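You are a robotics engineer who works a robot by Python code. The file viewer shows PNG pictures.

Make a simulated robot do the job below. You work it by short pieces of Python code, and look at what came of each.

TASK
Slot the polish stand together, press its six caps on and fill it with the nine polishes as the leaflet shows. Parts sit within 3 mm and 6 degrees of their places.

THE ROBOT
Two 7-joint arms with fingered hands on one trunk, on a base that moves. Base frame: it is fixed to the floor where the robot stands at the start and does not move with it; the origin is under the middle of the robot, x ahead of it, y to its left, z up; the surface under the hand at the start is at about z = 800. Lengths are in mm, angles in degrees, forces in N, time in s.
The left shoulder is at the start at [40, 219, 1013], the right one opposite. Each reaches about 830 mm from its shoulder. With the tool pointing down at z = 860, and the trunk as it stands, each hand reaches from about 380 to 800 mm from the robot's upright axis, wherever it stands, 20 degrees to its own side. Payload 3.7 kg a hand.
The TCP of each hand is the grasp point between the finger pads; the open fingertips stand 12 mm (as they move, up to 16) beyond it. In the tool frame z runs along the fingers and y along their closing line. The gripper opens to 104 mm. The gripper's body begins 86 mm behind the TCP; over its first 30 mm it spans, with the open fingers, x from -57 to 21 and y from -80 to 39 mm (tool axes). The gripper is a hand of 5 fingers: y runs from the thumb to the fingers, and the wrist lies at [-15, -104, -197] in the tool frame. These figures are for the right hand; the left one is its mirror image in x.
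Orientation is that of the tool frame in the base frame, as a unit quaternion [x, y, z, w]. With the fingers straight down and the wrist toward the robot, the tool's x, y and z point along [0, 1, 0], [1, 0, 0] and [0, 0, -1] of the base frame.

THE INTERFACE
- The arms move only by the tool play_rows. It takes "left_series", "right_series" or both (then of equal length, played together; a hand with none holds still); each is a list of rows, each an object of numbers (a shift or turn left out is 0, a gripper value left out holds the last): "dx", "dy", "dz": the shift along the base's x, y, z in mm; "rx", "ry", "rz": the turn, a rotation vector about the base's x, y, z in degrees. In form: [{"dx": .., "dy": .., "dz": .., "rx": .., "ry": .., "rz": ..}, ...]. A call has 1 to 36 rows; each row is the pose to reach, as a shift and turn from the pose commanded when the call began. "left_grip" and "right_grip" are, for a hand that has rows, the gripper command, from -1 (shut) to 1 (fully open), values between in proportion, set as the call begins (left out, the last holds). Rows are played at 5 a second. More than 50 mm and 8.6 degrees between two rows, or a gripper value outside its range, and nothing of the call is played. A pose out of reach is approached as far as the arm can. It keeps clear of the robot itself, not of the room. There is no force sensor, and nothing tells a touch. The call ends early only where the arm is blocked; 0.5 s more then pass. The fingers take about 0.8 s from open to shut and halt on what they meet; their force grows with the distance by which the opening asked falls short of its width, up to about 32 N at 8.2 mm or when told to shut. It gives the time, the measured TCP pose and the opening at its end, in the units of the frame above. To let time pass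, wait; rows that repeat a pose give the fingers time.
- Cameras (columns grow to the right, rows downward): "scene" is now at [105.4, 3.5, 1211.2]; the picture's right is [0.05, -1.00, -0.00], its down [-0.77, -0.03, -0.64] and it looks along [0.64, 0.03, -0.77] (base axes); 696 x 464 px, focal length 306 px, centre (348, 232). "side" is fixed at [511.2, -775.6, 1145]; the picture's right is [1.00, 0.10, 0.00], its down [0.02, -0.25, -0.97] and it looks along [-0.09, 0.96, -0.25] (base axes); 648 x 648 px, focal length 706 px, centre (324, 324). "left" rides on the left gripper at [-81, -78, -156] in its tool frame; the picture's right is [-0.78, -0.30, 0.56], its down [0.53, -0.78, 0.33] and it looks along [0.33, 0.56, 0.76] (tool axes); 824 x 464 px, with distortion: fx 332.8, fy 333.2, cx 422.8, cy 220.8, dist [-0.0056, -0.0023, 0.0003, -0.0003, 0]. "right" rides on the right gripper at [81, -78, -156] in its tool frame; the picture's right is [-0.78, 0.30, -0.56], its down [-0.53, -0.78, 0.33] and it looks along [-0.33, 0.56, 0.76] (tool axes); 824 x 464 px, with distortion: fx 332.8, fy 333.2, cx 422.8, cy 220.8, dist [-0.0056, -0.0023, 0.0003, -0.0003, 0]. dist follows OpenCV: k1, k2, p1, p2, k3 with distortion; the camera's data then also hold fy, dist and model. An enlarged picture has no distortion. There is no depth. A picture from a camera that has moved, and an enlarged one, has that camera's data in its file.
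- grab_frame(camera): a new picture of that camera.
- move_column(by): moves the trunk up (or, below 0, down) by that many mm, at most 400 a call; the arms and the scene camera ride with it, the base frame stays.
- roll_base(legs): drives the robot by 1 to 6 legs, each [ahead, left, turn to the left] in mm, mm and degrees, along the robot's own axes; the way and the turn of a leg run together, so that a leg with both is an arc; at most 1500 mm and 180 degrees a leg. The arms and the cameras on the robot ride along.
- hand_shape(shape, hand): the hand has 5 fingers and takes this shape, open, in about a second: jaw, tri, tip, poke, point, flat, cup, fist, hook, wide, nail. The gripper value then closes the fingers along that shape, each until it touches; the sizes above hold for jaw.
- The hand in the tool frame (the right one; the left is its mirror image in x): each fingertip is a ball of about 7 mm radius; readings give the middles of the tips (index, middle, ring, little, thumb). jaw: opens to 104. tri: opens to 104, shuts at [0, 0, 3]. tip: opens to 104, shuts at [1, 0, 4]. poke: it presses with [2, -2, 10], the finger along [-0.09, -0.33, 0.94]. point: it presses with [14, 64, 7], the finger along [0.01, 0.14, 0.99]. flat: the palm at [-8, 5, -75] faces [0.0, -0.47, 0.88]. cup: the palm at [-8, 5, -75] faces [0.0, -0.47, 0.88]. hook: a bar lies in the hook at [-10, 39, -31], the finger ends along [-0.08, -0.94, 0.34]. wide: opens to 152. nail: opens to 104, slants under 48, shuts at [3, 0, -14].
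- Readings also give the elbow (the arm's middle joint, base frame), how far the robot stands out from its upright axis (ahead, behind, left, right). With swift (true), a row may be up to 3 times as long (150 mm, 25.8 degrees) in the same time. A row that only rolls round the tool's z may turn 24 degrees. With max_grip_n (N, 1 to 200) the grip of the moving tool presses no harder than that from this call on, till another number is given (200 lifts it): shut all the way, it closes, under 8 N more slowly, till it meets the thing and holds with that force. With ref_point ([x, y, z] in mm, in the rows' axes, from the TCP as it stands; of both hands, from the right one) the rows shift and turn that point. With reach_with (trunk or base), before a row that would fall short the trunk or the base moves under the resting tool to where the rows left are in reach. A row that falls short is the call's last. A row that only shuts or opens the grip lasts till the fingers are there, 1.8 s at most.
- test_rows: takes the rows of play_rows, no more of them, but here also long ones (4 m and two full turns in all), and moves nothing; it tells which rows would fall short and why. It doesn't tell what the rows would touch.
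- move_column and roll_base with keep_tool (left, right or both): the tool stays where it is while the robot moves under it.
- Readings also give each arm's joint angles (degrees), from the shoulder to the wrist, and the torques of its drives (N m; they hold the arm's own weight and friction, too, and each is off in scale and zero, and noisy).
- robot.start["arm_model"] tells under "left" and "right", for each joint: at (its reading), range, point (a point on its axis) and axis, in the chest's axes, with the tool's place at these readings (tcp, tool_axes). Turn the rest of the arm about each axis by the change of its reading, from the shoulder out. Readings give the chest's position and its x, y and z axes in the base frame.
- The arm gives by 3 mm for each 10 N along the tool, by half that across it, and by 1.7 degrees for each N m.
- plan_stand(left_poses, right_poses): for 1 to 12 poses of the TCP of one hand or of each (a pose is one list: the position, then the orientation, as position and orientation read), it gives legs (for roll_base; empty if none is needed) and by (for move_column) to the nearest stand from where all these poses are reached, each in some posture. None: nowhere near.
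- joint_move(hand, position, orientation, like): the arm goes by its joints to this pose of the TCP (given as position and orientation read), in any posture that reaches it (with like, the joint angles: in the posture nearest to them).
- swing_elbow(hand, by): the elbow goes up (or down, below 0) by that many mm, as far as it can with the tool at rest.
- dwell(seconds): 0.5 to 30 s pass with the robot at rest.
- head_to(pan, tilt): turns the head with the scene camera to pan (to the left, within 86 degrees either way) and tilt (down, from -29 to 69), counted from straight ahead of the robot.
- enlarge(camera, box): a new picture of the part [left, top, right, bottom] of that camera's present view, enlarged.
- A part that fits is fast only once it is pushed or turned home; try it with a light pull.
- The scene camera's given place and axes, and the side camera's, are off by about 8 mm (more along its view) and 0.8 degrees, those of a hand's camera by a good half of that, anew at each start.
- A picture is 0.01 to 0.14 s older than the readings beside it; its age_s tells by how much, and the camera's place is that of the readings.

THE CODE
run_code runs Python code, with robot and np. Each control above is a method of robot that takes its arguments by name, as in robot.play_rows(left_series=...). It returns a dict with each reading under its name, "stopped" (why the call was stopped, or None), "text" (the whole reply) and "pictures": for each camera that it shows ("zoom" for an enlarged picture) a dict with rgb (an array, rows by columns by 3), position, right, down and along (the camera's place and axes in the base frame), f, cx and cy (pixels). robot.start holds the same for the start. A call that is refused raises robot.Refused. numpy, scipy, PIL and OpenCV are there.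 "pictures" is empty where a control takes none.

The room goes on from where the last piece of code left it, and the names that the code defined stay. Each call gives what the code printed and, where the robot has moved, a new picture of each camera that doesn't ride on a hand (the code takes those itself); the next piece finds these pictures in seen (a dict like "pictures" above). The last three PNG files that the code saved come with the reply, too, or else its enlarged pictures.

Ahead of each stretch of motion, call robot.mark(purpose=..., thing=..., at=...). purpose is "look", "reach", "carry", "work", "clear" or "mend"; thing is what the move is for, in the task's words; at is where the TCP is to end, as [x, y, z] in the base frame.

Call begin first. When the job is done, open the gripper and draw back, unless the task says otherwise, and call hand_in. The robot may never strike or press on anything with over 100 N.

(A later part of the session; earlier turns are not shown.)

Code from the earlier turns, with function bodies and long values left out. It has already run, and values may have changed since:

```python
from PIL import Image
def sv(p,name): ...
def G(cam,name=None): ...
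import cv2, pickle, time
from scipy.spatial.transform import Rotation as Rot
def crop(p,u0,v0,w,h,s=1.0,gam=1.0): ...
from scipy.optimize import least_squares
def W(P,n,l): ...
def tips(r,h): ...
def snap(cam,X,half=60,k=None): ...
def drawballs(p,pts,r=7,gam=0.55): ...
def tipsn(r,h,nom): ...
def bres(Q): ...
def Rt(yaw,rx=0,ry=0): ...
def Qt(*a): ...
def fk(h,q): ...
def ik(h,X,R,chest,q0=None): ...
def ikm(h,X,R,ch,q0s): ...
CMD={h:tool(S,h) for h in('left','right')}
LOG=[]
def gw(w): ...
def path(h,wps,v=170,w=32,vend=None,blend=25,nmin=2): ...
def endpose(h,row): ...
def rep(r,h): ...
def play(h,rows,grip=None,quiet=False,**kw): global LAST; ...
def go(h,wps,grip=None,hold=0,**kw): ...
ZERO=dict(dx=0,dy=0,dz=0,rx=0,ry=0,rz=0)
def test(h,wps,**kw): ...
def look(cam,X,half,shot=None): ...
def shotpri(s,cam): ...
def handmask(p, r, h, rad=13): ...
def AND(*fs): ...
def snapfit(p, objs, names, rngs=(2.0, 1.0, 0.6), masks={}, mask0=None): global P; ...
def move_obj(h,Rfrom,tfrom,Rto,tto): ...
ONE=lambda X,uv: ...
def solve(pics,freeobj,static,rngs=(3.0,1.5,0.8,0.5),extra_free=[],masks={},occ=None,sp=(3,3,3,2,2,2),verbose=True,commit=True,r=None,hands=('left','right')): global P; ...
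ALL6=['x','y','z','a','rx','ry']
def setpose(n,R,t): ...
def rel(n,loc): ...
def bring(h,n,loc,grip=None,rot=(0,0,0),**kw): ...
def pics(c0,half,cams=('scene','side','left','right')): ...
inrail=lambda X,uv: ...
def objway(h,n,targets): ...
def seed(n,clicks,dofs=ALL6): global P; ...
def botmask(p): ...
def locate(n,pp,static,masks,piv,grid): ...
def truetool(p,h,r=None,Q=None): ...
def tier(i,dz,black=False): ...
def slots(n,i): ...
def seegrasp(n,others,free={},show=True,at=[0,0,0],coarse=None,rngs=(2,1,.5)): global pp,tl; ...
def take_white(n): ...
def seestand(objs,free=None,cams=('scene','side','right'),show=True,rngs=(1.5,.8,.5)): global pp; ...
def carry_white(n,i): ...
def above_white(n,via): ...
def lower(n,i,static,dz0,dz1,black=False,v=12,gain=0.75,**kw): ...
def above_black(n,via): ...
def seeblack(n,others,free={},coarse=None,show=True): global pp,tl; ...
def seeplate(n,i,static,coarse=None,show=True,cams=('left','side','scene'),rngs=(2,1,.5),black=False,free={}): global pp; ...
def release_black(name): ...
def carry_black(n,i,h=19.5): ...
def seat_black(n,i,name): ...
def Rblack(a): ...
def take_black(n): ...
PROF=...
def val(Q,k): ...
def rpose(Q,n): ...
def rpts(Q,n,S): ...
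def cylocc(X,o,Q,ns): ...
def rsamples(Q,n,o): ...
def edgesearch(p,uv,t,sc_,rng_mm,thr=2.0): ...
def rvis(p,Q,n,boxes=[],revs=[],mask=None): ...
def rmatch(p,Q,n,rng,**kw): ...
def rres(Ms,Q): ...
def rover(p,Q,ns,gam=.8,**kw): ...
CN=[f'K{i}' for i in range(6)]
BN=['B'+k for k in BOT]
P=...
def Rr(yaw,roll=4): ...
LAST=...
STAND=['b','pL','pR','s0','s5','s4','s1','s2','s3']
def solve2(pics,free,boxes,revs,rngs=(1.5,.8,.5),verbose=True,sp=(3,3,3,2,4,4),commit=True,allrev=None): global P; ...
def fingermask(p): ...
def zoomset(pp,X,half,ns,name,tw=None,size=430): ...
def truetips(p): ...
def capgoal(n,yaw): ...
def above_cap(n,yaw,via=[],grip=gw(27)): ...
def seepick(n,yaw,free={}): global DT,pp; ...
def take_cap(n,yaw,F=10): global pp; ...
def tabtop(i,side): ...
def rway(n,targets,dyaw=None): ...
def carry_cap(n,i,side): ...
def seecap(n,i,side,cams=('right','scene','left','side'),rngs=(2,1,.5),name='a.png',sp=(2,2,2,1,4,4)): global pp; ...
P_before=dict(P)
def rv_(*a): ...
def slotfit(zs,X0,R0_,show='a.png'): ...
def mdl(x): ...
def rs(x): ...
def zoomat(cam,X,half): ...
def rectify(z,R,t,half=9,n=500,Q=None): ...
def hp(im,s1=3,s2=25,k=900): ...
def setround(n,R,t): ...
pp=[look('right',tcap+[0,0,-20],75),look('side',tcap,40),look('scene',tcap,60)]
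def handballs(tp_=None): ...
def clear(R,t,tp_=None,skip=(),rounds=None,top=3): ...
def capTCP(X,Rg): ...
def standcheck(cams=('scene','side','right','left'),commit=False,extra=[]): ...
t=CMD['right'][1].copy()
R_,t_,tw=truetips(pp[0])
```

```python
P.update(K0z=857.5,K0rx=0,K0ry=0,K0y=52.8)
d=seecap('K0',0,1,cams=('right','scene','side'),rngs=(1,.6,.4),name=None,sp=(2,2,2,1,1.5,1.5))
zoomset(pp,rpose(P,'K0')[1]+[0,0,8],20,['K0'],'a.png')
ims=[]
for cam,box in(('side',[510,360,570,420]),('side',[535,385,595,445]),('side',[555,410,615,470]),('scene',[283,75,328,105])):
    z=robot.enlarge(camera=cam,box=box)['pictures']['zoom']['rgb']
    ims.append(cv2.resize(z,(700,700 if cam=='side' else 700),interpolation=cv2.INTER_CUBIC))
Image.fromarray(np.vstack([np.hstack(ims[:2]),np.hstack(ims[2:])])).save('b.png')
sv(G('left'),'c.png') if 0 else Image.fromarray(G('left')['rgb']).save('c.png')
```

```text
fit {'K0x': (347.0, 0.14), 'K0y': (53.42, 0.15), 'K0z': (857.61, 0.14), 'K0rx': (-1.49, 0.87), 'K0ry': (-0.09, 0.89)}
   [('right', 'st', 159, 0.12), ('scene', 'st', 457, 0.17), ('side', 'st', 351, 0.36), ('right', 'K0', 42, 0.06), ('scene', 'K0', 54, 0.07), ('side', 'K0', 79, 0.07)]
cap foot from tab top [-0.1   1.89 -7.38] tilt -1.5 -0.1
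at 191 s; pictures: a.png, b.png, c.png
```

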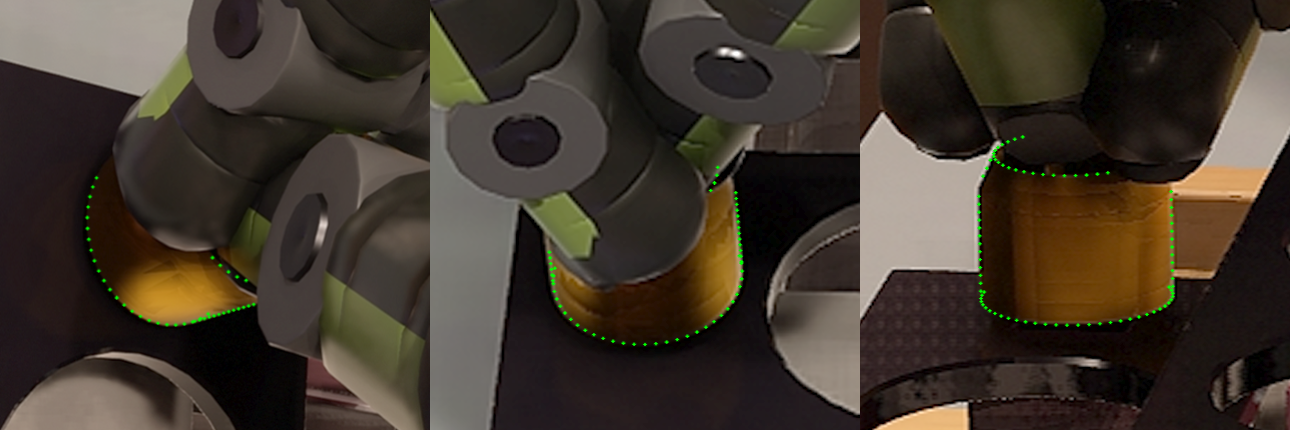

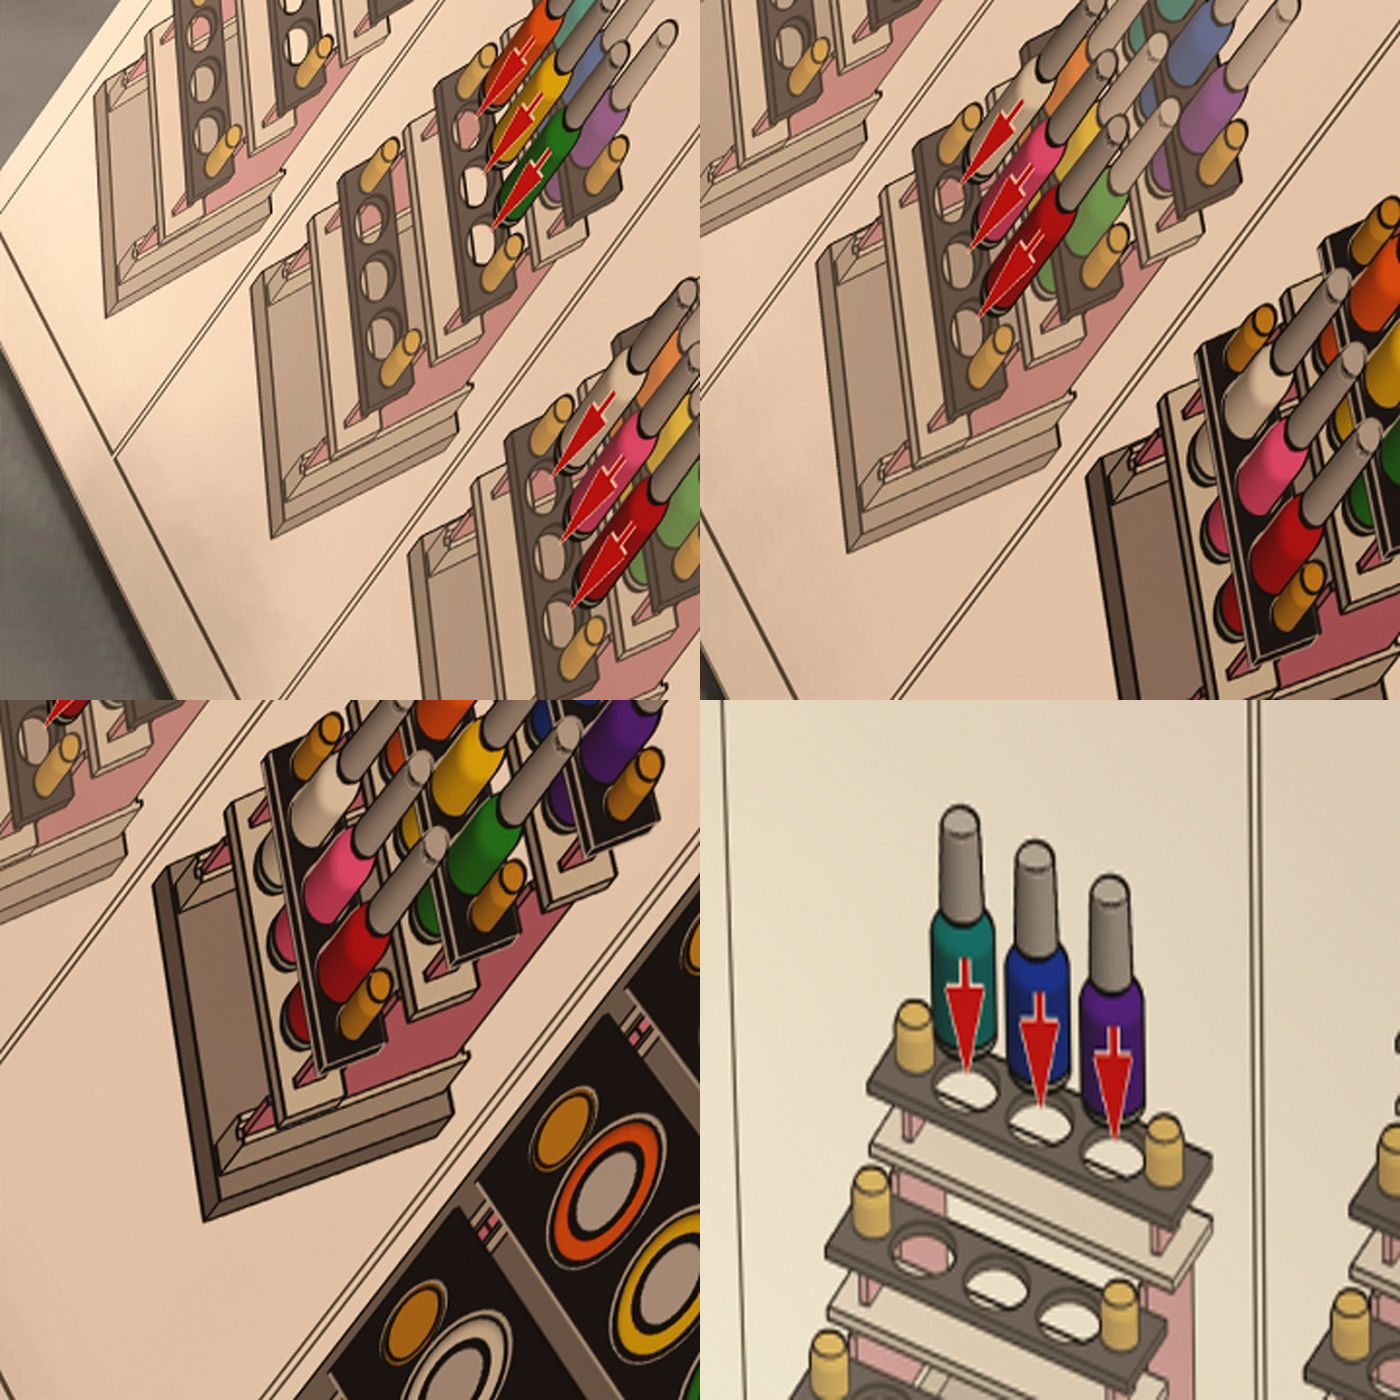

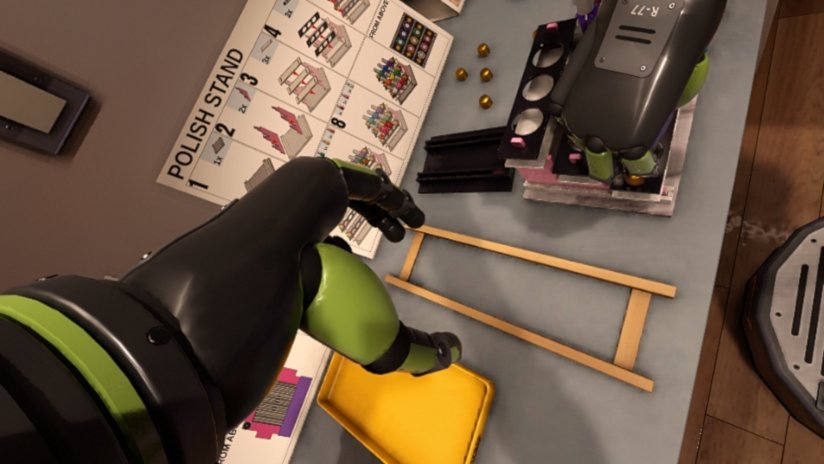

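```python
z=robot.enlarge(camera='left',box=[340,45,450,110])['pictures']['zoom']; zl=dict(z,cam='left')
Image.fromarray(z['rgb']).save('a.png')
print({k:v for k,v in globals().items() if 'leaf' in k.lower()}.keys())
z2=robot.enlarge(camera='side',box=[550,390,640,480])['pictures']['zoom']; zs2=dict(z2,cam='side'); Image.fromarray(z2['rgb']).save('b.png')
```

```text
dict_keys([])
at 191 s; pictures: a.png, b.png
```

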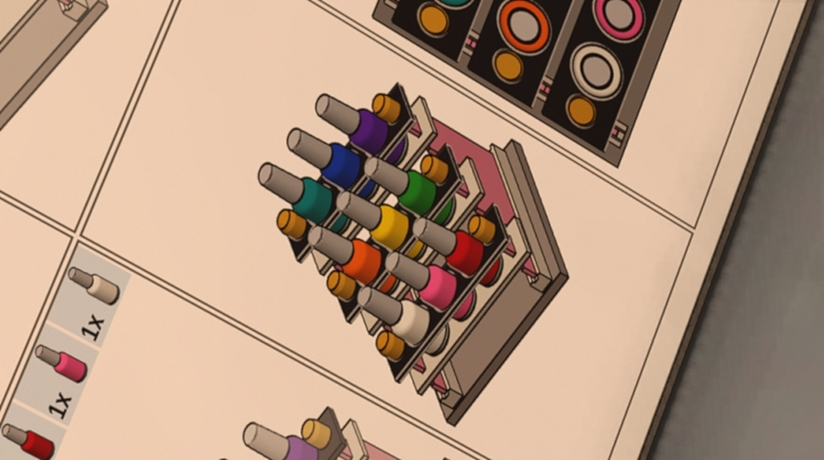

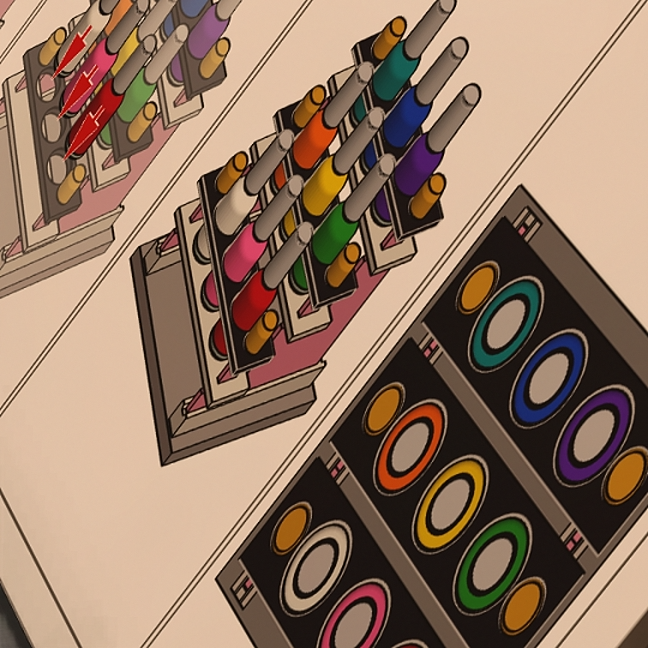

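```python
c=crop(zl,240,70,340,365,3.6); Image.fromarray(c['rgb']).save('a.png'); LC=c
```

```text
at 191 s; pictures: a.png
```

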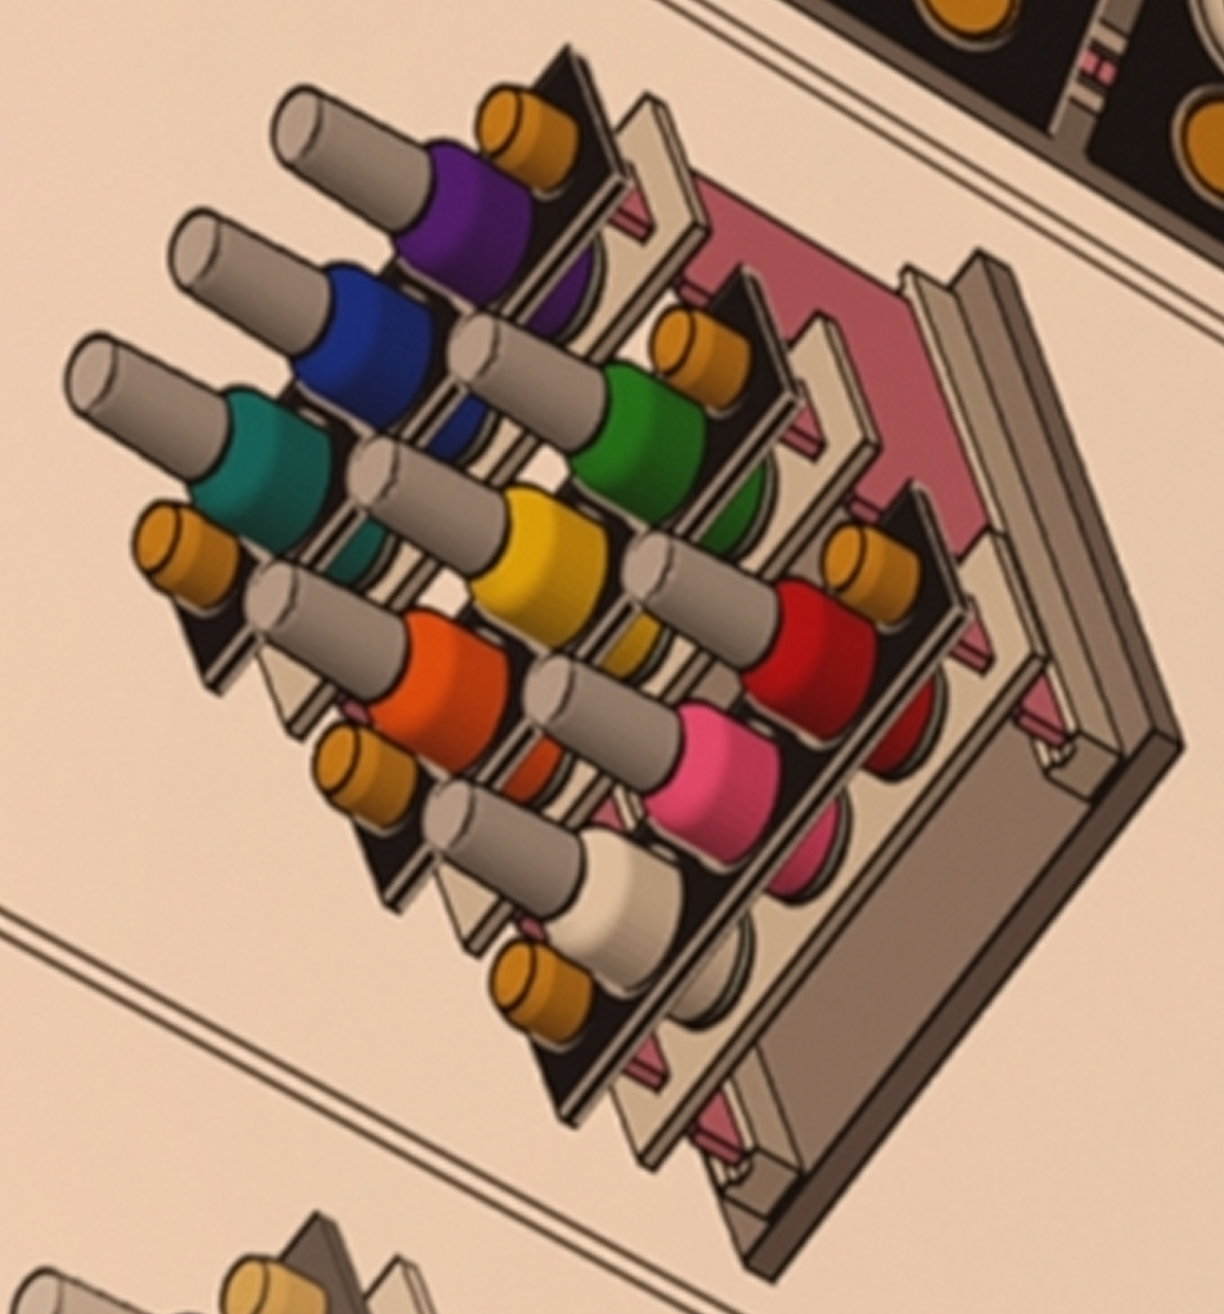

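```python
D=[((66,-78,106),(568,46)),((26,-78,106),(621,178)),((26,78,106),(207,686)),((20,-78,76),(742,267)),((-20,-78,76),(794,399)),((-20,78,76),(384,905)),((-26,-78,46),(912,482)),((-66,-78,46),(962,610)),((-66,78,46),(562,1118)),
((66,-78,86),(648,94)),((26,-78,86),(698,223)),((26,78,86),(289,729)),((20,-78,56),(818,313)),((-20,-78,56),(867,440)),((-20,78,56),(465,946)),((-26,-78,26),(988,530)),((-66,-78,26),(1035,654)),((-66,78,26),(641,1162)),((75.6,-81.5,0),(978,251)),((-75.6,-81.5,0),(1160,733)),((-75.6,81.5,0),(746,1266))]
CP=[((46,-64,106),(499,118)),((0,-64,76),(673,339)),((-46,-64,46),(845,556)),((46,64,106),(157,535)),((0,64,76),(337,757)),((-46,64,46),(513,974))]
BP=[((46,-38,86),(297,123)),((46,0,86),(195,245)),((46,38,86),(91,372)),((0,-38,56),(472,347)),((0,0,56),(374,472)),((0,38,56),(272,598)),((-46,-38,26),(648,569)),((-46,0,26),(549,692)),((-46,38,26),(449,816))]
def pj(x,X):
    M=np.append(x[:11],1).reshape(3,4).copy(); M[2,:3]*=1e-3; h=np.c_[X,np.ones(len(X))]@M.T; return h[:,:2]/h[:,2:]
A=lambda L,k:np.array([l[k] for l in L],float)
def rs(x): return np.concatenate([(pj(x,A(D,0))-A(D,1)).ravel(),(pj(x,A(CP,0)+[0,0,x[11]])-A(CP,1)).ravel(),(pj(x,A(BP,0)+[0,0,x[12]])-A(BP,1)).ravel()])
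M0=np.linalg.lstsq(np.c_[A(D,0),np.ones(len(D))],A(D,1),rcond=None)[0].T
s=least_squares(rs,np.r_[M0.ravel(),0,0,0,14,67]); print(s.x[11:],np.std(s.fun),np.sqrt(np.diag(np.linalg.inv(s.jac.T@s.jac)))[11:]*np.std(s.fun))
im=LC['rgb'].copy(); an=np.arange(0,6.28,0.15)
for X in A(CP,0):
    for r_,z,col in((7.46,s.x[11],(0,255,0)),(8.9,s.x[11]-14,(0,255,255))):
        for u,v in pj(s.x,X+np.c_[r_*np.cos(an),r_*np.sin(an),z+0*an]): cv2.circle(im,(int(u),int(v)),1,col,-1)
Image.fromarray(im[:700,400:1100]).resize((1200,1200),Image.BICUBIC).save('a.png')
```

```text
[15.25 68.3 ] 1.584351476205723 [0.18 0.24]
at 191 s; pictures: a.png
```

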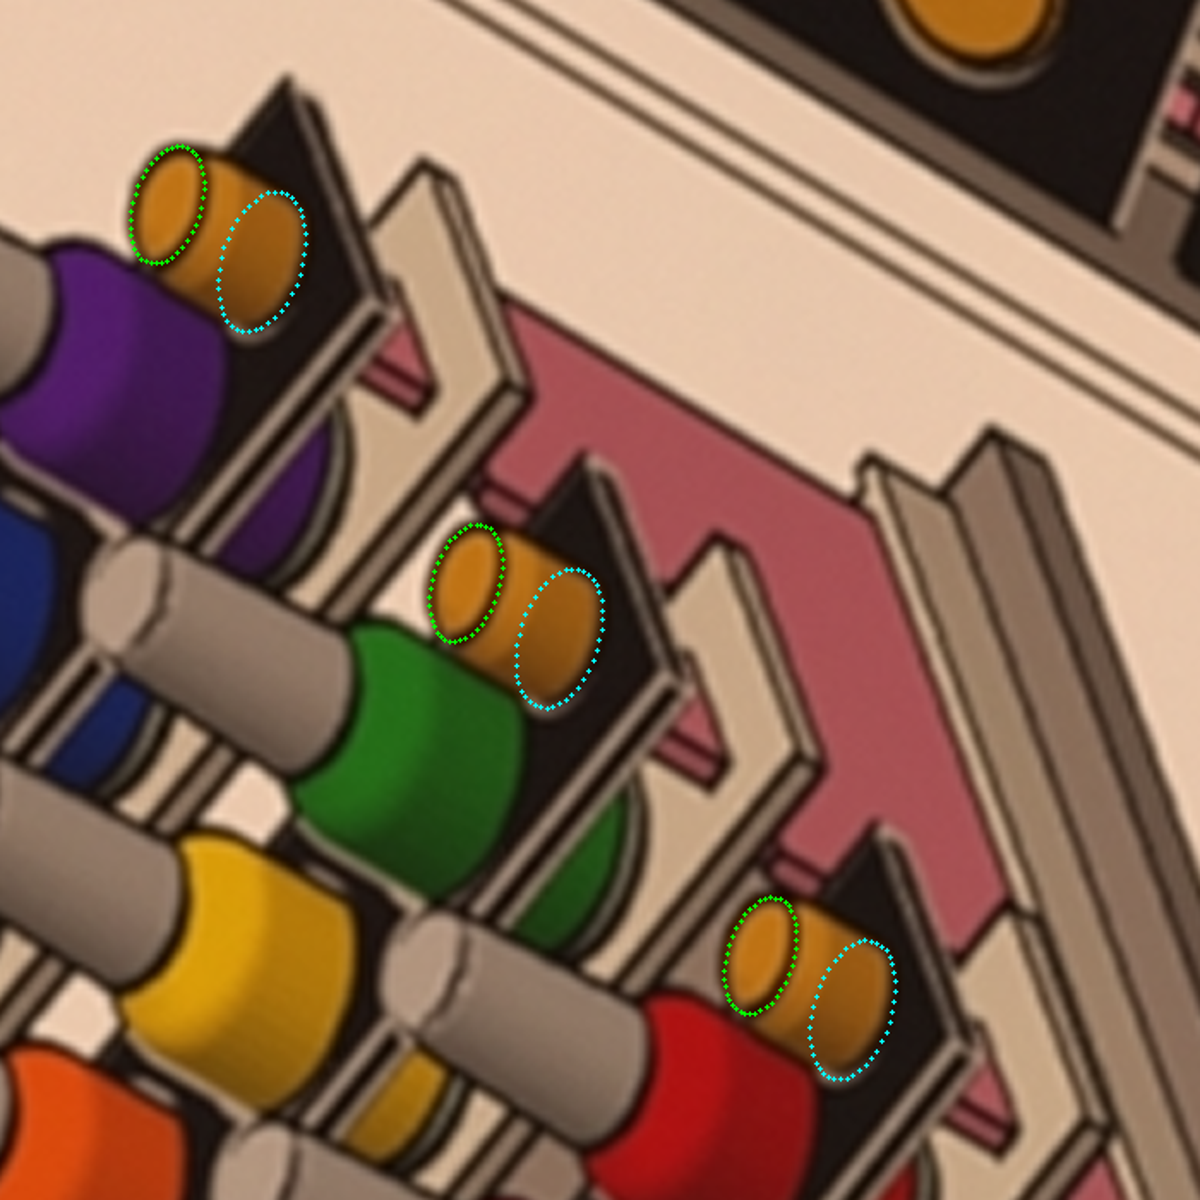

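```python
print(PROF)
t=CMD['right'][1].copy()
go('right',[(t+[0.2,-1.5,-4.5],None)],v=10,nmin=4)
print(LAST['right_fingertips'],LAST['right_joint torques'])
dz=LAST['right_position'][2]-881.9; P['K0z']+=dz*0.8
d=seecap('K0',0,1,cams=('right','scene','side'),rngs=(1.5,1,.6,.4),name=None,sp=(2,2,2,1,1.5,1.5))
zoomset(pp,rpose(P,'K0')[1]+[0,0,8],20,['K0'],'a.png')
```

```text
{'cap': {'rings': [('cr1', 0), ('cr2', 'ch2')], 'sil': [(('cr1', 0), ('cr1', 'ch1')), (('cr1', 'ch1'), ('cr2', 'ch2'))], 'solid': [('cr1', 0, 'ch1'), ('cr2', 'ch1', 'ch2')]}, 'bot': {'rings': [('Br', 0), ('Bc1', 'Bz1'), ('Bc2', 'Bz2')], 'sil': [(('Br', 0), ('Br', 'Bh')), (('Bc1', 'Bz1'), ('Bc2', 'Bz2'))], 'solid': [('Br', 0, 'Bh'), ('Bc2', 'Bz1', 'Bz2')]}}
right t 191.8 pos [345.8  48.5 882.7] err [-0.7  1.4 13.4] rot [ 0.7  -0.47  0.18] w 0.1 q [97.0, 26.0, -85.0, 107.0, 86.0, -59.0, 11.0] chest [-84.4, 1.0, 1009.3]  
[[11.7, -0.7, 3.2], [-9.8, 1.7, 3.1], [-24.6, -4.6, -65.6], [-37.2, -4.9, -69.8], [0.1, 2.8, -0.1]] [6.19, -0.14, -1.71, -0.31, -0.15, -1.17, -0.18]
fit {'K0x': (347.1, 0.14), 'K0y': (52.75, 0.16), 'K0z': (857.5, 0.13), 'K0rx': (-1.6, 0.82), 'K0ry': (-0.48, 0.88)}
   [('right', 'st', 164, 0.14), ('scene', 'st', 459, 0.18), ('side', 'st', 382, 0.33), ('right', 'K0', 43, 0.02), ('scene', 'K0', 57, 0.08), ('side', 'K0', 85, 0.07)]
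cap foot from tab top [-0.    1.22 -7.49] tilt -1.6 -0.5
at 192 s; pictures: scene, side, a.png
```

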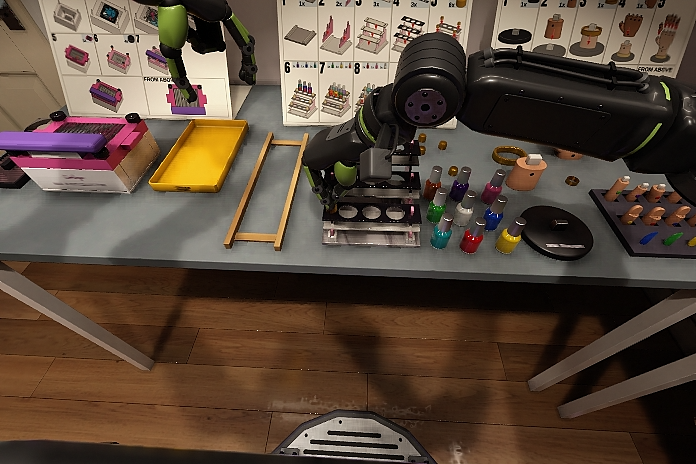

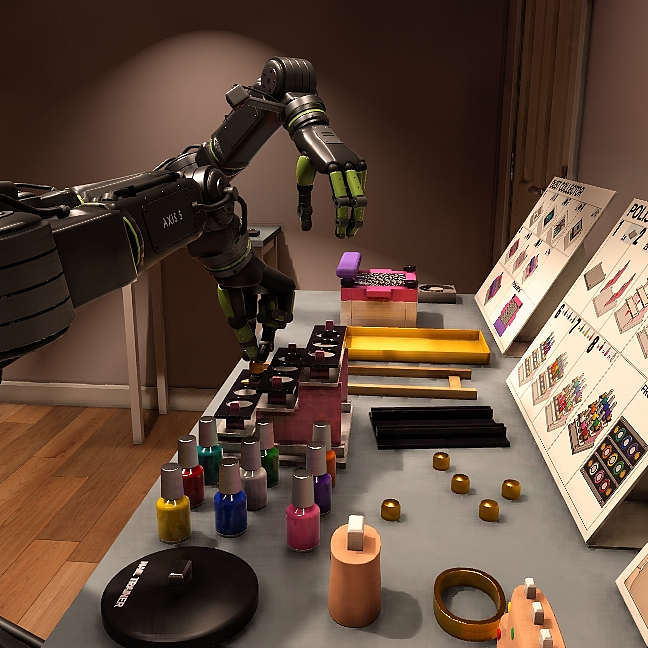

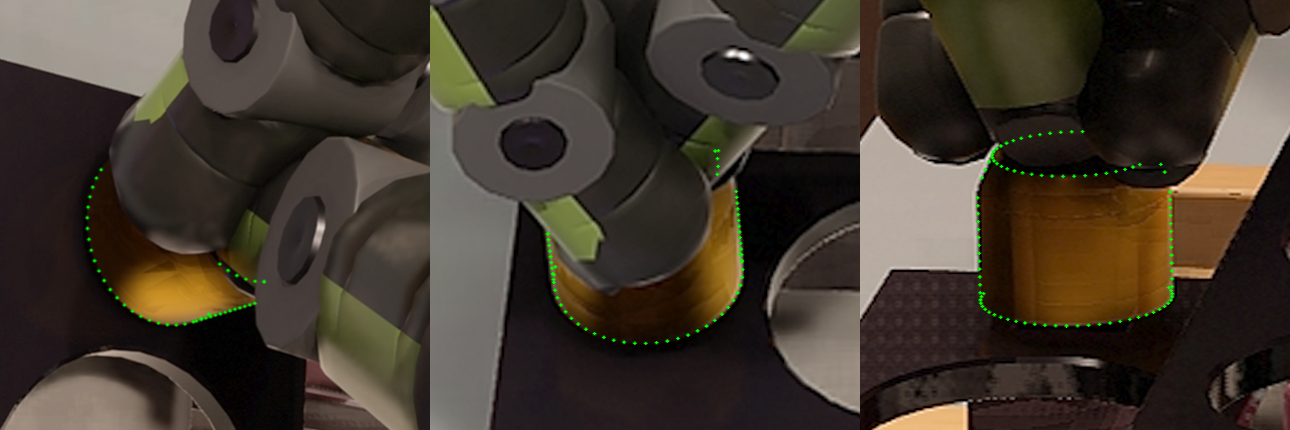

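```python
print({k:round(P[k],2) for k in('Br','Bh','Bc1','Bz1','Bc2','Bz2')})
def jac(q,h='right'):
    am=robot.start['arm_model'][h]; R=np.eye(3); t=np.zeros(3); ax=[];pt=[]
    for j in range(7):
        a=R@np.array(am['axis'][j]); p=R@np.array(am['point'][j])+t; ax.append(a); pt.append(p)
        Rj=Rot.from_rotvec(np.radians(q[j]-am['at'][j])*a).as_matrix(); R=Rj@R; t=Rj@(t-p)+p
    X=R@np.array(am['tcp'])+t+R@np.array(am['tool_axes'][2])*10
    return np.array([np.cross(a,(X-p)/1000) for a,p in zip(ax,pt)])
def force(r,tau0,h='right'):
    J=jac(r[h+'_joint angles'],h); d=np.array(r[h+'_joint torques'])-tau0; w=1/np.array([.5,.5,.4,.4,.15,.15,.1])
    F=np.linalg.lstsq(J*w[:,None],d*w,rcond=None)[0]; return F,(d-J@F)
for h,c,r in LOG[-12:]:
    if h=='right': print(r['time_s'],np.round(r['right_position'][2]-c[1][2],1),r['right_joint torques'])
tau0=np.array([13.95, -0.18, 6.26, -0.61, -0.34, 0.71, 0.0])
print(jac(LAST['right_joint angles']).round(3)); print(force(LAST,tau0))
```

```text
{'Br': 14.32, 'Bh': 34.0, 'Bc1': 9.81, 'Bz1': 39.49, 'Bc2': 8.5, 'Bz2': 65.81}
174.9 4.5 [11.56, -0.35, 2.98, -0.1, -0.23, -0.02, -0.06]
175.8 6.2 [10.57, -0.13, 2.2, 0.02, -0.22, -0.28, -0.09]
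178.3 0.4 [14.88, 1.29, 4.91, -2.04, -0.02, -0.08, 0.04]
181.2 0.2 [13.93, 0.35, 6.27, -0.4, -0.34, 0.83, 0.05]
182.2 0.7 [14.46, 0.58, 6.41, -0.34, -0.15, 0.74, -0.03]
183.7 0.8 [13.95, -0.18, 6.26, -0.61, -0.34, 0.71, 0.0]
184.9 5.2 [10.73, 0.85, 2.88, -1.23, -0.47, -0.03, -0.14]
185.9 2.0 [13.8, 0.86, 5.57, -1.21, -0.79, 0.59, -0.07]
187.9 0.3 [13.93, -0.34, 6.27, -0.88, -0.23, 0.72, 0.02]
189.0 -0.4 [14.09, 0.18, 6.14, -0.81, -0.23, 0.76, 0.01]
190.7 8.1 [8.5, -0.45, 0.41, -0.18, -0.14, -0.59, -0.13]
191.8 13.4 [6.19, -0.14, -1.71, -0.31, -0.15, -1.17, -0.18]
[[ 0.14  0.    0.39]
 [ 0.27 -0.37  0.03]
 [ 0.03  0.16  0.41]
 [-0.37  0.07 -0.05]
 [-0.21  0.03 -0.02]
 [ 0.01  0.21  0.1 ]
 [-0.04  0.02  0.01]]
(array([  1.68,   0.55, -19.87]), array([-0.23,  0.43,  0.01, -0.16,  0.09,  0.07, -0.02]))
at 192 s; pictures: none, as the robot has not moved
```

```python
t=CMD['right'][1].copy(); z0=LAST['right_position'][2]
go('right',[(t+[0.3,-1.0,-7],None)],v=12,nmin=4)
print(LAST['right_fingertips'],force(LAST,tau0)[0].round(1))
dz=LAST['right_position'][2]-z0; P['K0z']+=dz*0.6
d=seecap('K0',0,1,cams=('right','scene','side'),rngs=(1.5,1,.6,.4),name=None,sp=(2,2,2,1,1.5,1.5))
zoomset(pp,rpose(P,'K0')[1]+[0,0,8],20,['K0'],'a.png')
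```

```text
right t 193.0 pos [345.2  49.1 880.9] err [-1.6  3.  18.6] rot [ 1.02 -0.63  0.19] w 0.1 q [96.0, 26.0, -85.0, 107.0, 86.0, -58.0, 12.0] chest [-85.2, 0.5, 1009.6]  
[[10.9, 1.5, 2.8], [-9.8, 1.7, 3.1], [-24.6, -4.6, -65.6], [-37.2, -4.9, -69.8], [-0.1, 3.2, 0.3]] [  1.3   2.4 -31.8]
fit {'K0x': (347.13, 0.14), 'K0y': (53.47, 0.15), 'K0z': (857.41, 0.14), 'K0rx': (-2.01, 0.83), 'K0ry': (-0.68, 0.91)}
   [('right', 'st', 156, 0.1), ('scene', 'st', 443, 0.17), ('side', 'st', 350, 0.32), ('right', 'K0', 43, 0.03), ('scene', 'K0', 55, 0.06), ('side', 'K0', 76, 0.08)]
cap foot from tab top [ 0.03  1.94 -7.58] tilt -2.0 -0.7
at 193 s; pictures: scene, side, a.png
```

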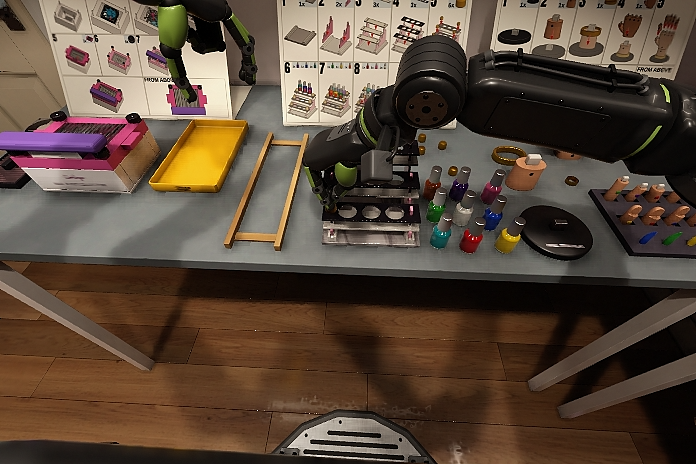

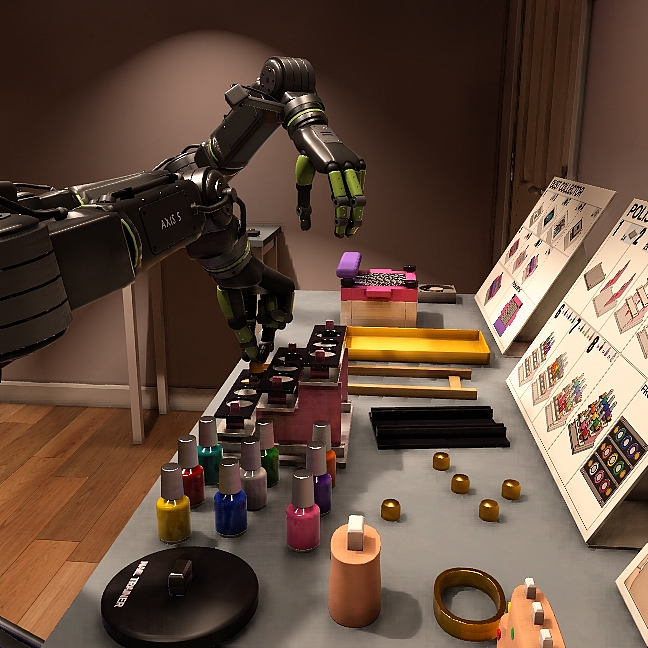

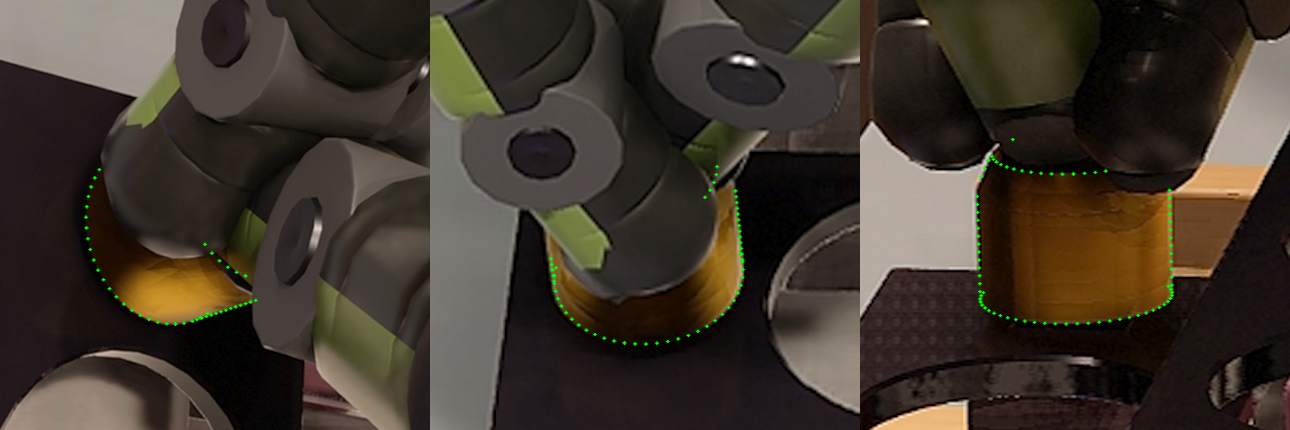

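```python
t=CMD['right'][1].copy(); z0=LAST['right_position'][2]
go('right',[(t+[0.8,-2.2,-7.5],None)],v=12,nmin=4)
print(LAST['right_fingertips'],force(LAST,tau0)[0].round(1))
dz=LAST['right_position'][2]-z0; P['K0z']+=dz*0.5
d=seecap('K0',0,1,cams=('right','scene','side'),rngs=(1.5,1,.6,.4),name=None,sp=(2,2,2,1,1.5,1.5))
zoomset(pp,rpose(P,'K0')[1]+[0,0,8],20,['K0'],'a.png')
```

```text
right t 194.4 pos [344.2  44.2 877.9] err [-3.4  0.3 23.1] rot [ 1.53 -1.07 -0.03] w 0.1 q [96.0, 27.0, -85.0, 108.0, 85.0, -58.0, 11.0] chest [-85.8, -1.4, 1009.8]  
[[10.3, -0.2, 3.5], [-9.5, 1.0, 2.9], [-24.6, -4.6, -65.6], [-37.2, -4.9, -69.8], [0.2, 7.8, -2.6]] [  5.6   7.8 -40.3]
fit {'K0x': (347.65, 0.19), 'K0y': (55.09, 0.23), 'K0z': (854.23, 0.37), 'K0rx': (-2.25, 1.21), 'K0ry': (-0.79, 1.29)}
   [('right', 'st', 137, 0.09), ('scene', 'st', 384, 0.16), ('side', 'st', 305, 0.24), ('right', 'K0', 11, 0.06), ('scene', 'K0', 17, 0.11), ('side', 'K0', 33, 0.06)]
cap foot from tab top [  0.55   3.56 -10.76] tilt -2.3 -0.8
at 194 s; pictures: scene, side, a.png
```

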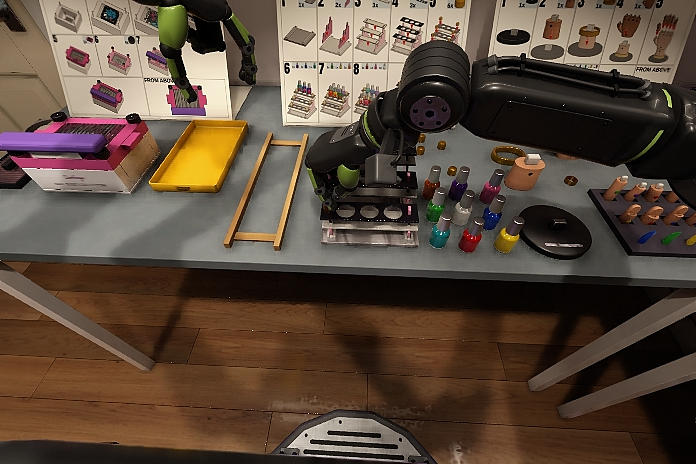

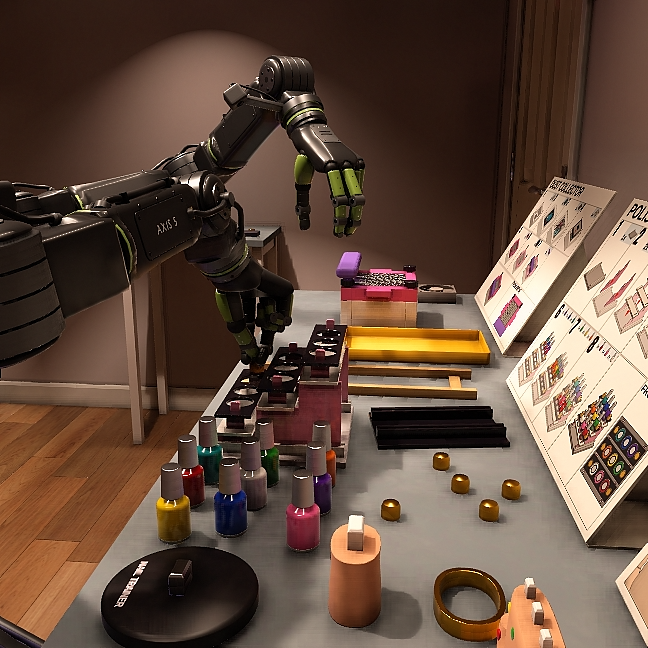

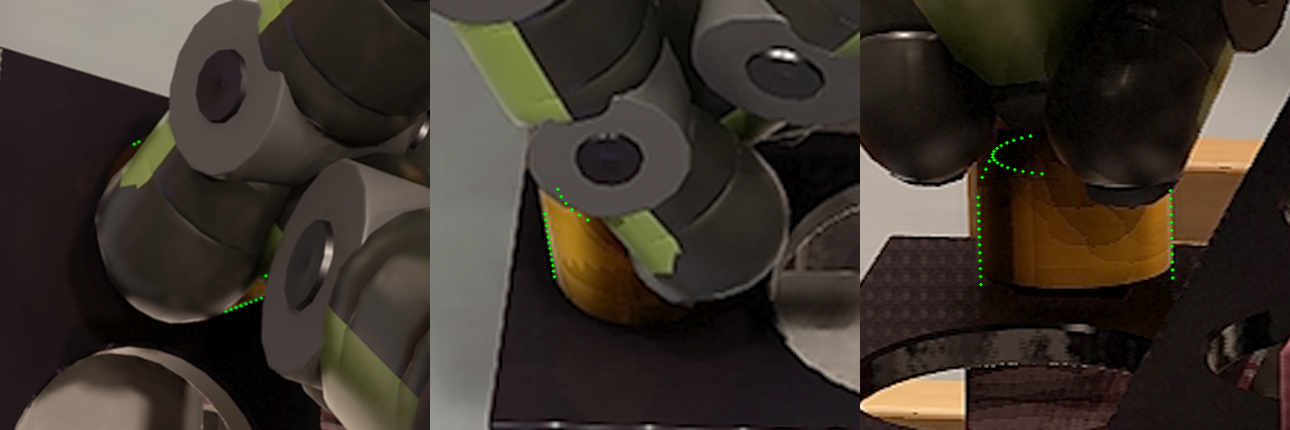

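```python
t=CMD['right'][1].copy(); print(t)
robot.mark(purpose='clear',thing='gold cap',at=[346,50.5,889])
go('right',[([346.3,49.3,879],None),([346.1,50,889],None)],v=30,blend=2)
play('right',[ZERO],grip=gw(26),max_grip_n=10)
print(LAST['right_fingertips'],force(LAST,tau0)[0].round(1))
P.update(K0x=347.3,K0y=51.5,K0z=857.4,K0rx=0,K0ry=0)
d=seecap('K0',0,1,cams=('right','scene','side'),rngs=(2,1,.6,.4),name=None,sp=(2,2,2,1,1.5,1.5))
Q=standcheck()
zoomset(pp,rpose(P,'K0')[1]+[0,0,8],20,['K0'],'a.png')
```

```text
[347.58  43.87 854.76]
right t 196.4 pos [346.   50.3 889. ] err [-0.1  0.3  0. ] rot [-0.03  0.    0.03] w 0.1 q [97.0, 25.0, -84.0, 106.0, 87.0, -61.0, 12.0] chest [-81.7, 1.3, 1009.7]  
right t 197.6 pos [346.   50.2 888.8] err [-0.1  0.2 -0.2] rot [-0.03  0.    0.03] w 27.0 q [97.0, 25.0, -84.0, 106.0, 87.0, -61.0, 12.0] chest [-81.8, 1.2, 1009.7]  
[[7.7, 19.8, 3.6], [-9.2, 19.6, 3.7], [-24.5, -6.6, -55.1], [-37.0, -7.7, -62.3], [0.4, -20.8, 3.1]] [-0.2 -0.2  0.2]
fit {'K0x': (347.46, 0.15), 'K0y': (51.51, 0.13), 'K0z': (857.69, 0.12), 'K0rx': (-0.3, 0.62), 'K0ry': (-0.05, 0.67)}
   [('right', 'st', 229, 0.15), ('scene', 'st', 573, 0.18), ('side', 'st', 425, 0.23), ('right', 'K0', 109, 0.07), ('scene', 'K0', 109, 0.07), ('side', 'K0', 105, 0.2)]
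cap foot from tab top [ 0.36 -0.02 -7.3 ] tilt -0.3 -0.0
b [-0.32, 0.59, 0, -0.22, 0, 0]
pL [0.4, 0.31, 0.1, -0.32, -0.27, 0.09]
pR [-0.29, 0.51, 0.23, -0.3, 0.09, -0.05]
s0 [0.16, 1.04, 0.0, 0.0, 0.0, 0.0]
s5 [0.05, 0.31, 0.0, 0.0, 0.0, 0.0]
s4 [0.02, 0.75, 0.0, 0.0, 0.0, 0.0]
s1 [-0.25, 1.22, -0.05, -0.4, -0.25, 0.49]
s2 [0.02, 0.37, 0.1, -0.35, -0.2, 0.12]
s3 [-0.04, 0.08, 0.15, -0.33, -0.02, 0.07]
at 198 s; pictures: scene, side, a.png
```

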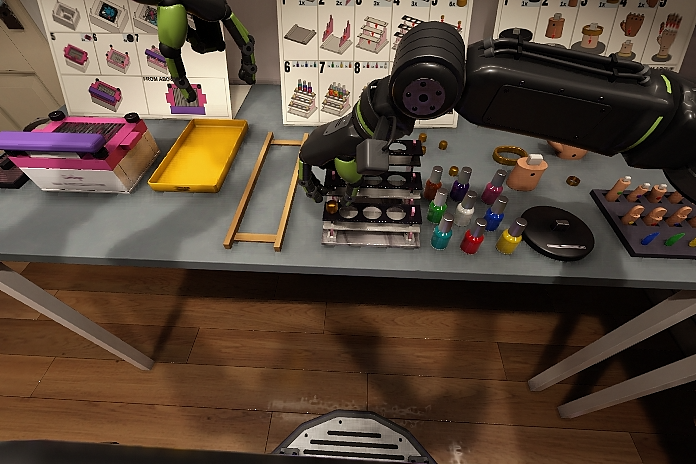

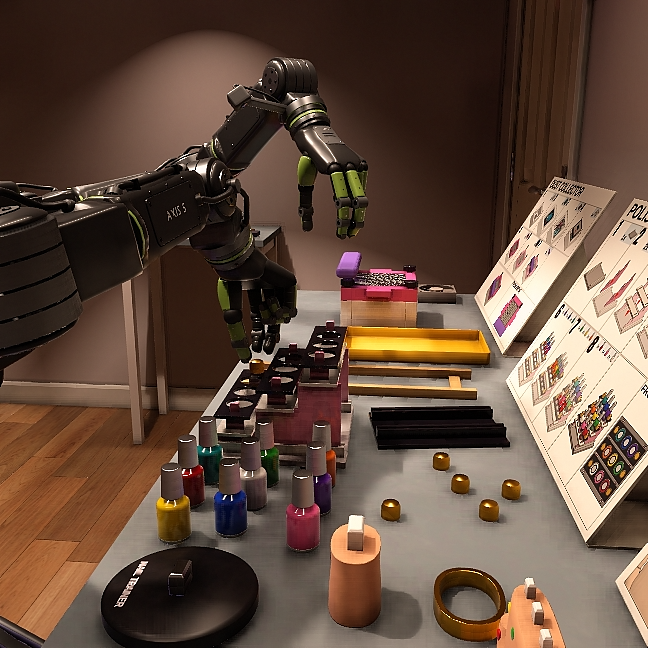

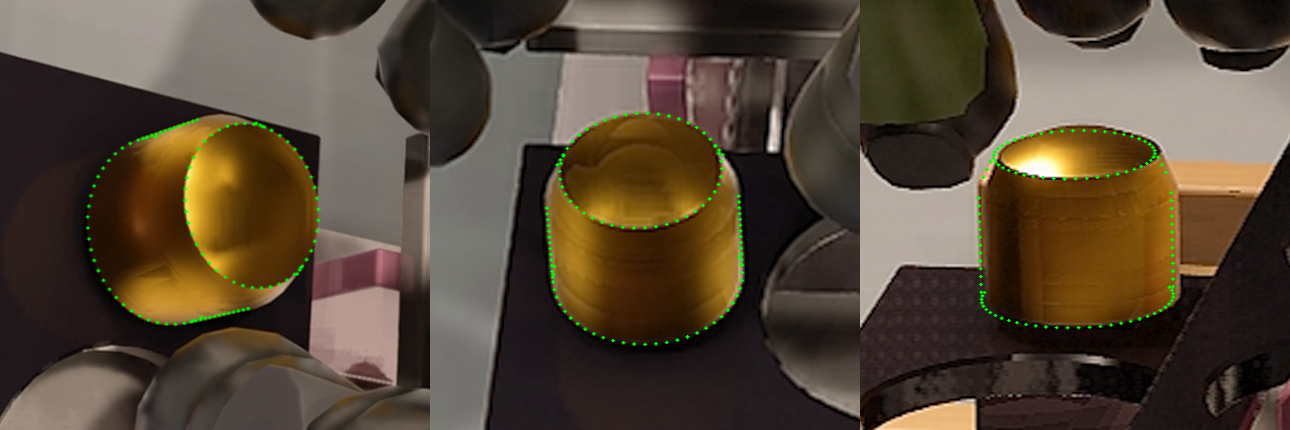

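```python
Q=standcheck(commit=True,extra=CN[1:]+BN)
d=seecap('K0',0,1,cams=('right','scene','side'),rngs=(1.5,1,.6,.4),name=None,sp=(2,2,2,1,1.5,1.5))
R_,t_,tw=truetips(pp[0]); Rc,tc=CMD['right']; c=rpose(P,'K0')[1]
g=c+[0,0,10.5]-Rc@[0,1.0,3.6]-(t_-tc)*[.6,.6,0]
robot.mark(purpose='work',thing='check the gold cap with a light pull',at=g.tolist())
go('right',[(g,None)],v=30)
play('right',[ZERO]*2,grip=-1,max_grip_n=8); print(LAST['right_fingertips'],force(LAST,tau0)[0].round(1))
d=seecap('K0',0,1,cams=('right','scene','side'),rngs=(1.5,1,.6,.4),name='a.png',sp=(2,2,2,1,1.5,1.5))
go('right',[(g+[0,0,2.5],None)],v=10,nmin=3); print(LAST['right_fingertips'],force(LAST,tau0)[0].round(1))
P['K0z']+=2
d=seecap('K0',0,1,cams=('right','scene','side'),rngs=(2,1,.6,.4),name='b.png',sp=(2,2,2,1,1.5,1.5))
P_before=dict(P); Q=standcheck(); Image.open('b.png').save('c.png')
```

```text
b [-0.25, 0.62, 0, -0.27, 0, 0]
pL [0.45, 0.4, 0.08, -0.32, -0.24, 0.06]
pR [-0.26, 0.54, 0.2, -0.36, 0.07, -0.1]
s0 [0.19, 1.11, 0.0, 0.0, 0.0, 0.0]
s5 [0.06, 0.36, 0.0, 0.0, 0.0, 0.0]
s4 [0.01, 0.76, 0.0, 0.0, 0.0, 0.0]
s1 [-0.24, 1.3, -0.04, -0.41, -0.23, 0.46]
s2 [0.02, 0.44, 0.09, -0.35, -0.21, 0.14]
s3 [-0.03, 0.07, 0.18, -0.34, -0.0, -0.01]
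fit {'K0x': (347.78, 0.13), 'K0y': (52.41, 0.12), 'K0z': (857.53, 0.09), 'K0rx': (-0.17, 0.58), 'K0ry': (-0.18, 0.59)}
   [('right', 'st', 229, 0.07), ('scene', 'st', 575, 0.15), ('side', 'st', 443, 0.09), ('right', 'K0', 109, 0.09), ('scene', 'K0', 109, 0.08), ('side', 'K0', 111, 0.07)]
cap foot from tab top [ 0.16 -0.02 -7.59] tilt -0.2 -0.2
true-cmd [-0.23  1.2  -0.41] [-0.04  0.02  0.11]
right t 198.9 pos [347.7  50.9 872.6] err [0.4 0.1 1. ] rot [-0.03  0.    0.03] w 27.1 q [96.0, 25.0, -85.0, 106.0, 85.0, -60.0, 12.0] chest [-81.7, 1.3, 1009.7]  
right t 200.4 pos [348.1  50.1 873.6] err [ 0.8 -0.7  2. ] rot [-0.03  0.    0.03] w 10.7 q [96.0, 25.0, -85.0, 106.0, 85.0, -60.0, 12.0] chest [-81.8, 1.2, 1009.7]  
[[8.5, 10.8, 3.9], [-8.8, 10.1, 3.5], [-25.2, -7.1, -59.5], [-36.1, -8.2, -65.3], [-0.9, -14.7, 3.7]] [-0.3  0.1 -1. ]
fit {'K0x': (347.52, 0.17), 'K0y': (50.05, 0.19), 'K0z': (857.44, 0.13), 'K0rx': (1.62, 0.97), 'K0ry': (-0.11, 0.75)}
   [('right', 'st', 159, 0.08), ('scene', 'st', 457, 0.18), ('side', 'st', 373, 0.18), ('right', 'K0', 64, 0.09), ('scene', 'K0', 63, 0.07), ('side', 'K0', 52, 0.07)]
cap foot from tab top [-0.09 -2.37 -7.69] tilt 1.6 -0.1
right t 201.5 pos [346.2  51.3 873. ] err [-1.1  0.5 -1.1] rot [-0.15  0.02  0.14] w 11.9 q [96.0, 25.0, -86.0, 107.0, 85.0, -59.0, 12.0] chest [-80.9, 1.7, 1012.7]  
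[[8.5, 10.8, 3.9], [-9.5, 11.3, 2.7], [-25.0, -4.2, -65.3], [-37.4, -5.6, -70.3], [-0.9, -14.7, 3.7]] [-0.7 -0.8  2.3]
fit {'K0x': (347.4, 0.17), 'K0y': (50.94, 0.18), 'K0z': (857.82, 0.12), 'K0rx': (2.15, 0.81), 'K0ry': (-0.13, 0.68)}
   [('right', 'st', 171, 0.07), ('scene', 'st', 477, 0.17), ('side', 'st', 416, 0.2), ('right', 'K0', 59, 0.05), ('scene', 'K0', 66, 0.04), ('side', 'K0', 62, 0.1)]
cap foot from tab top [-0.21 -1.48 -7.3 ] tilt 2.2 -0.1
b [0.13, 0.02, 0, 0.06, 0, 0]
pL [-0.5, -0.7, -0.52, -0.37, 0.02, 0.04]
pR [-0.07, 0.42, 0.05, 0.06, 1.77, 0.07]
s0 [-0.12, -0.43, 0.0, 0.0, 0.0, 0.0]
s5 [-0.06, -1.44, 0.0, 0.0, 0.0, 0.0]
s4 [-0.08, -1.26, 0.0, 0.0, 0.0, 0.0]
s1 [-0.13, -1.1, 0.24, 0.12, 0.12, 0.18]
s2 [-0.15, -2.17, 0.1, 0.13, 0.06, 0.16]
s3 [-0.15, -3.17, 0.04, 0.07, 0.02, 0.33]
at 202 s; pictures: scene, side, a.png, b.png, c.png
```

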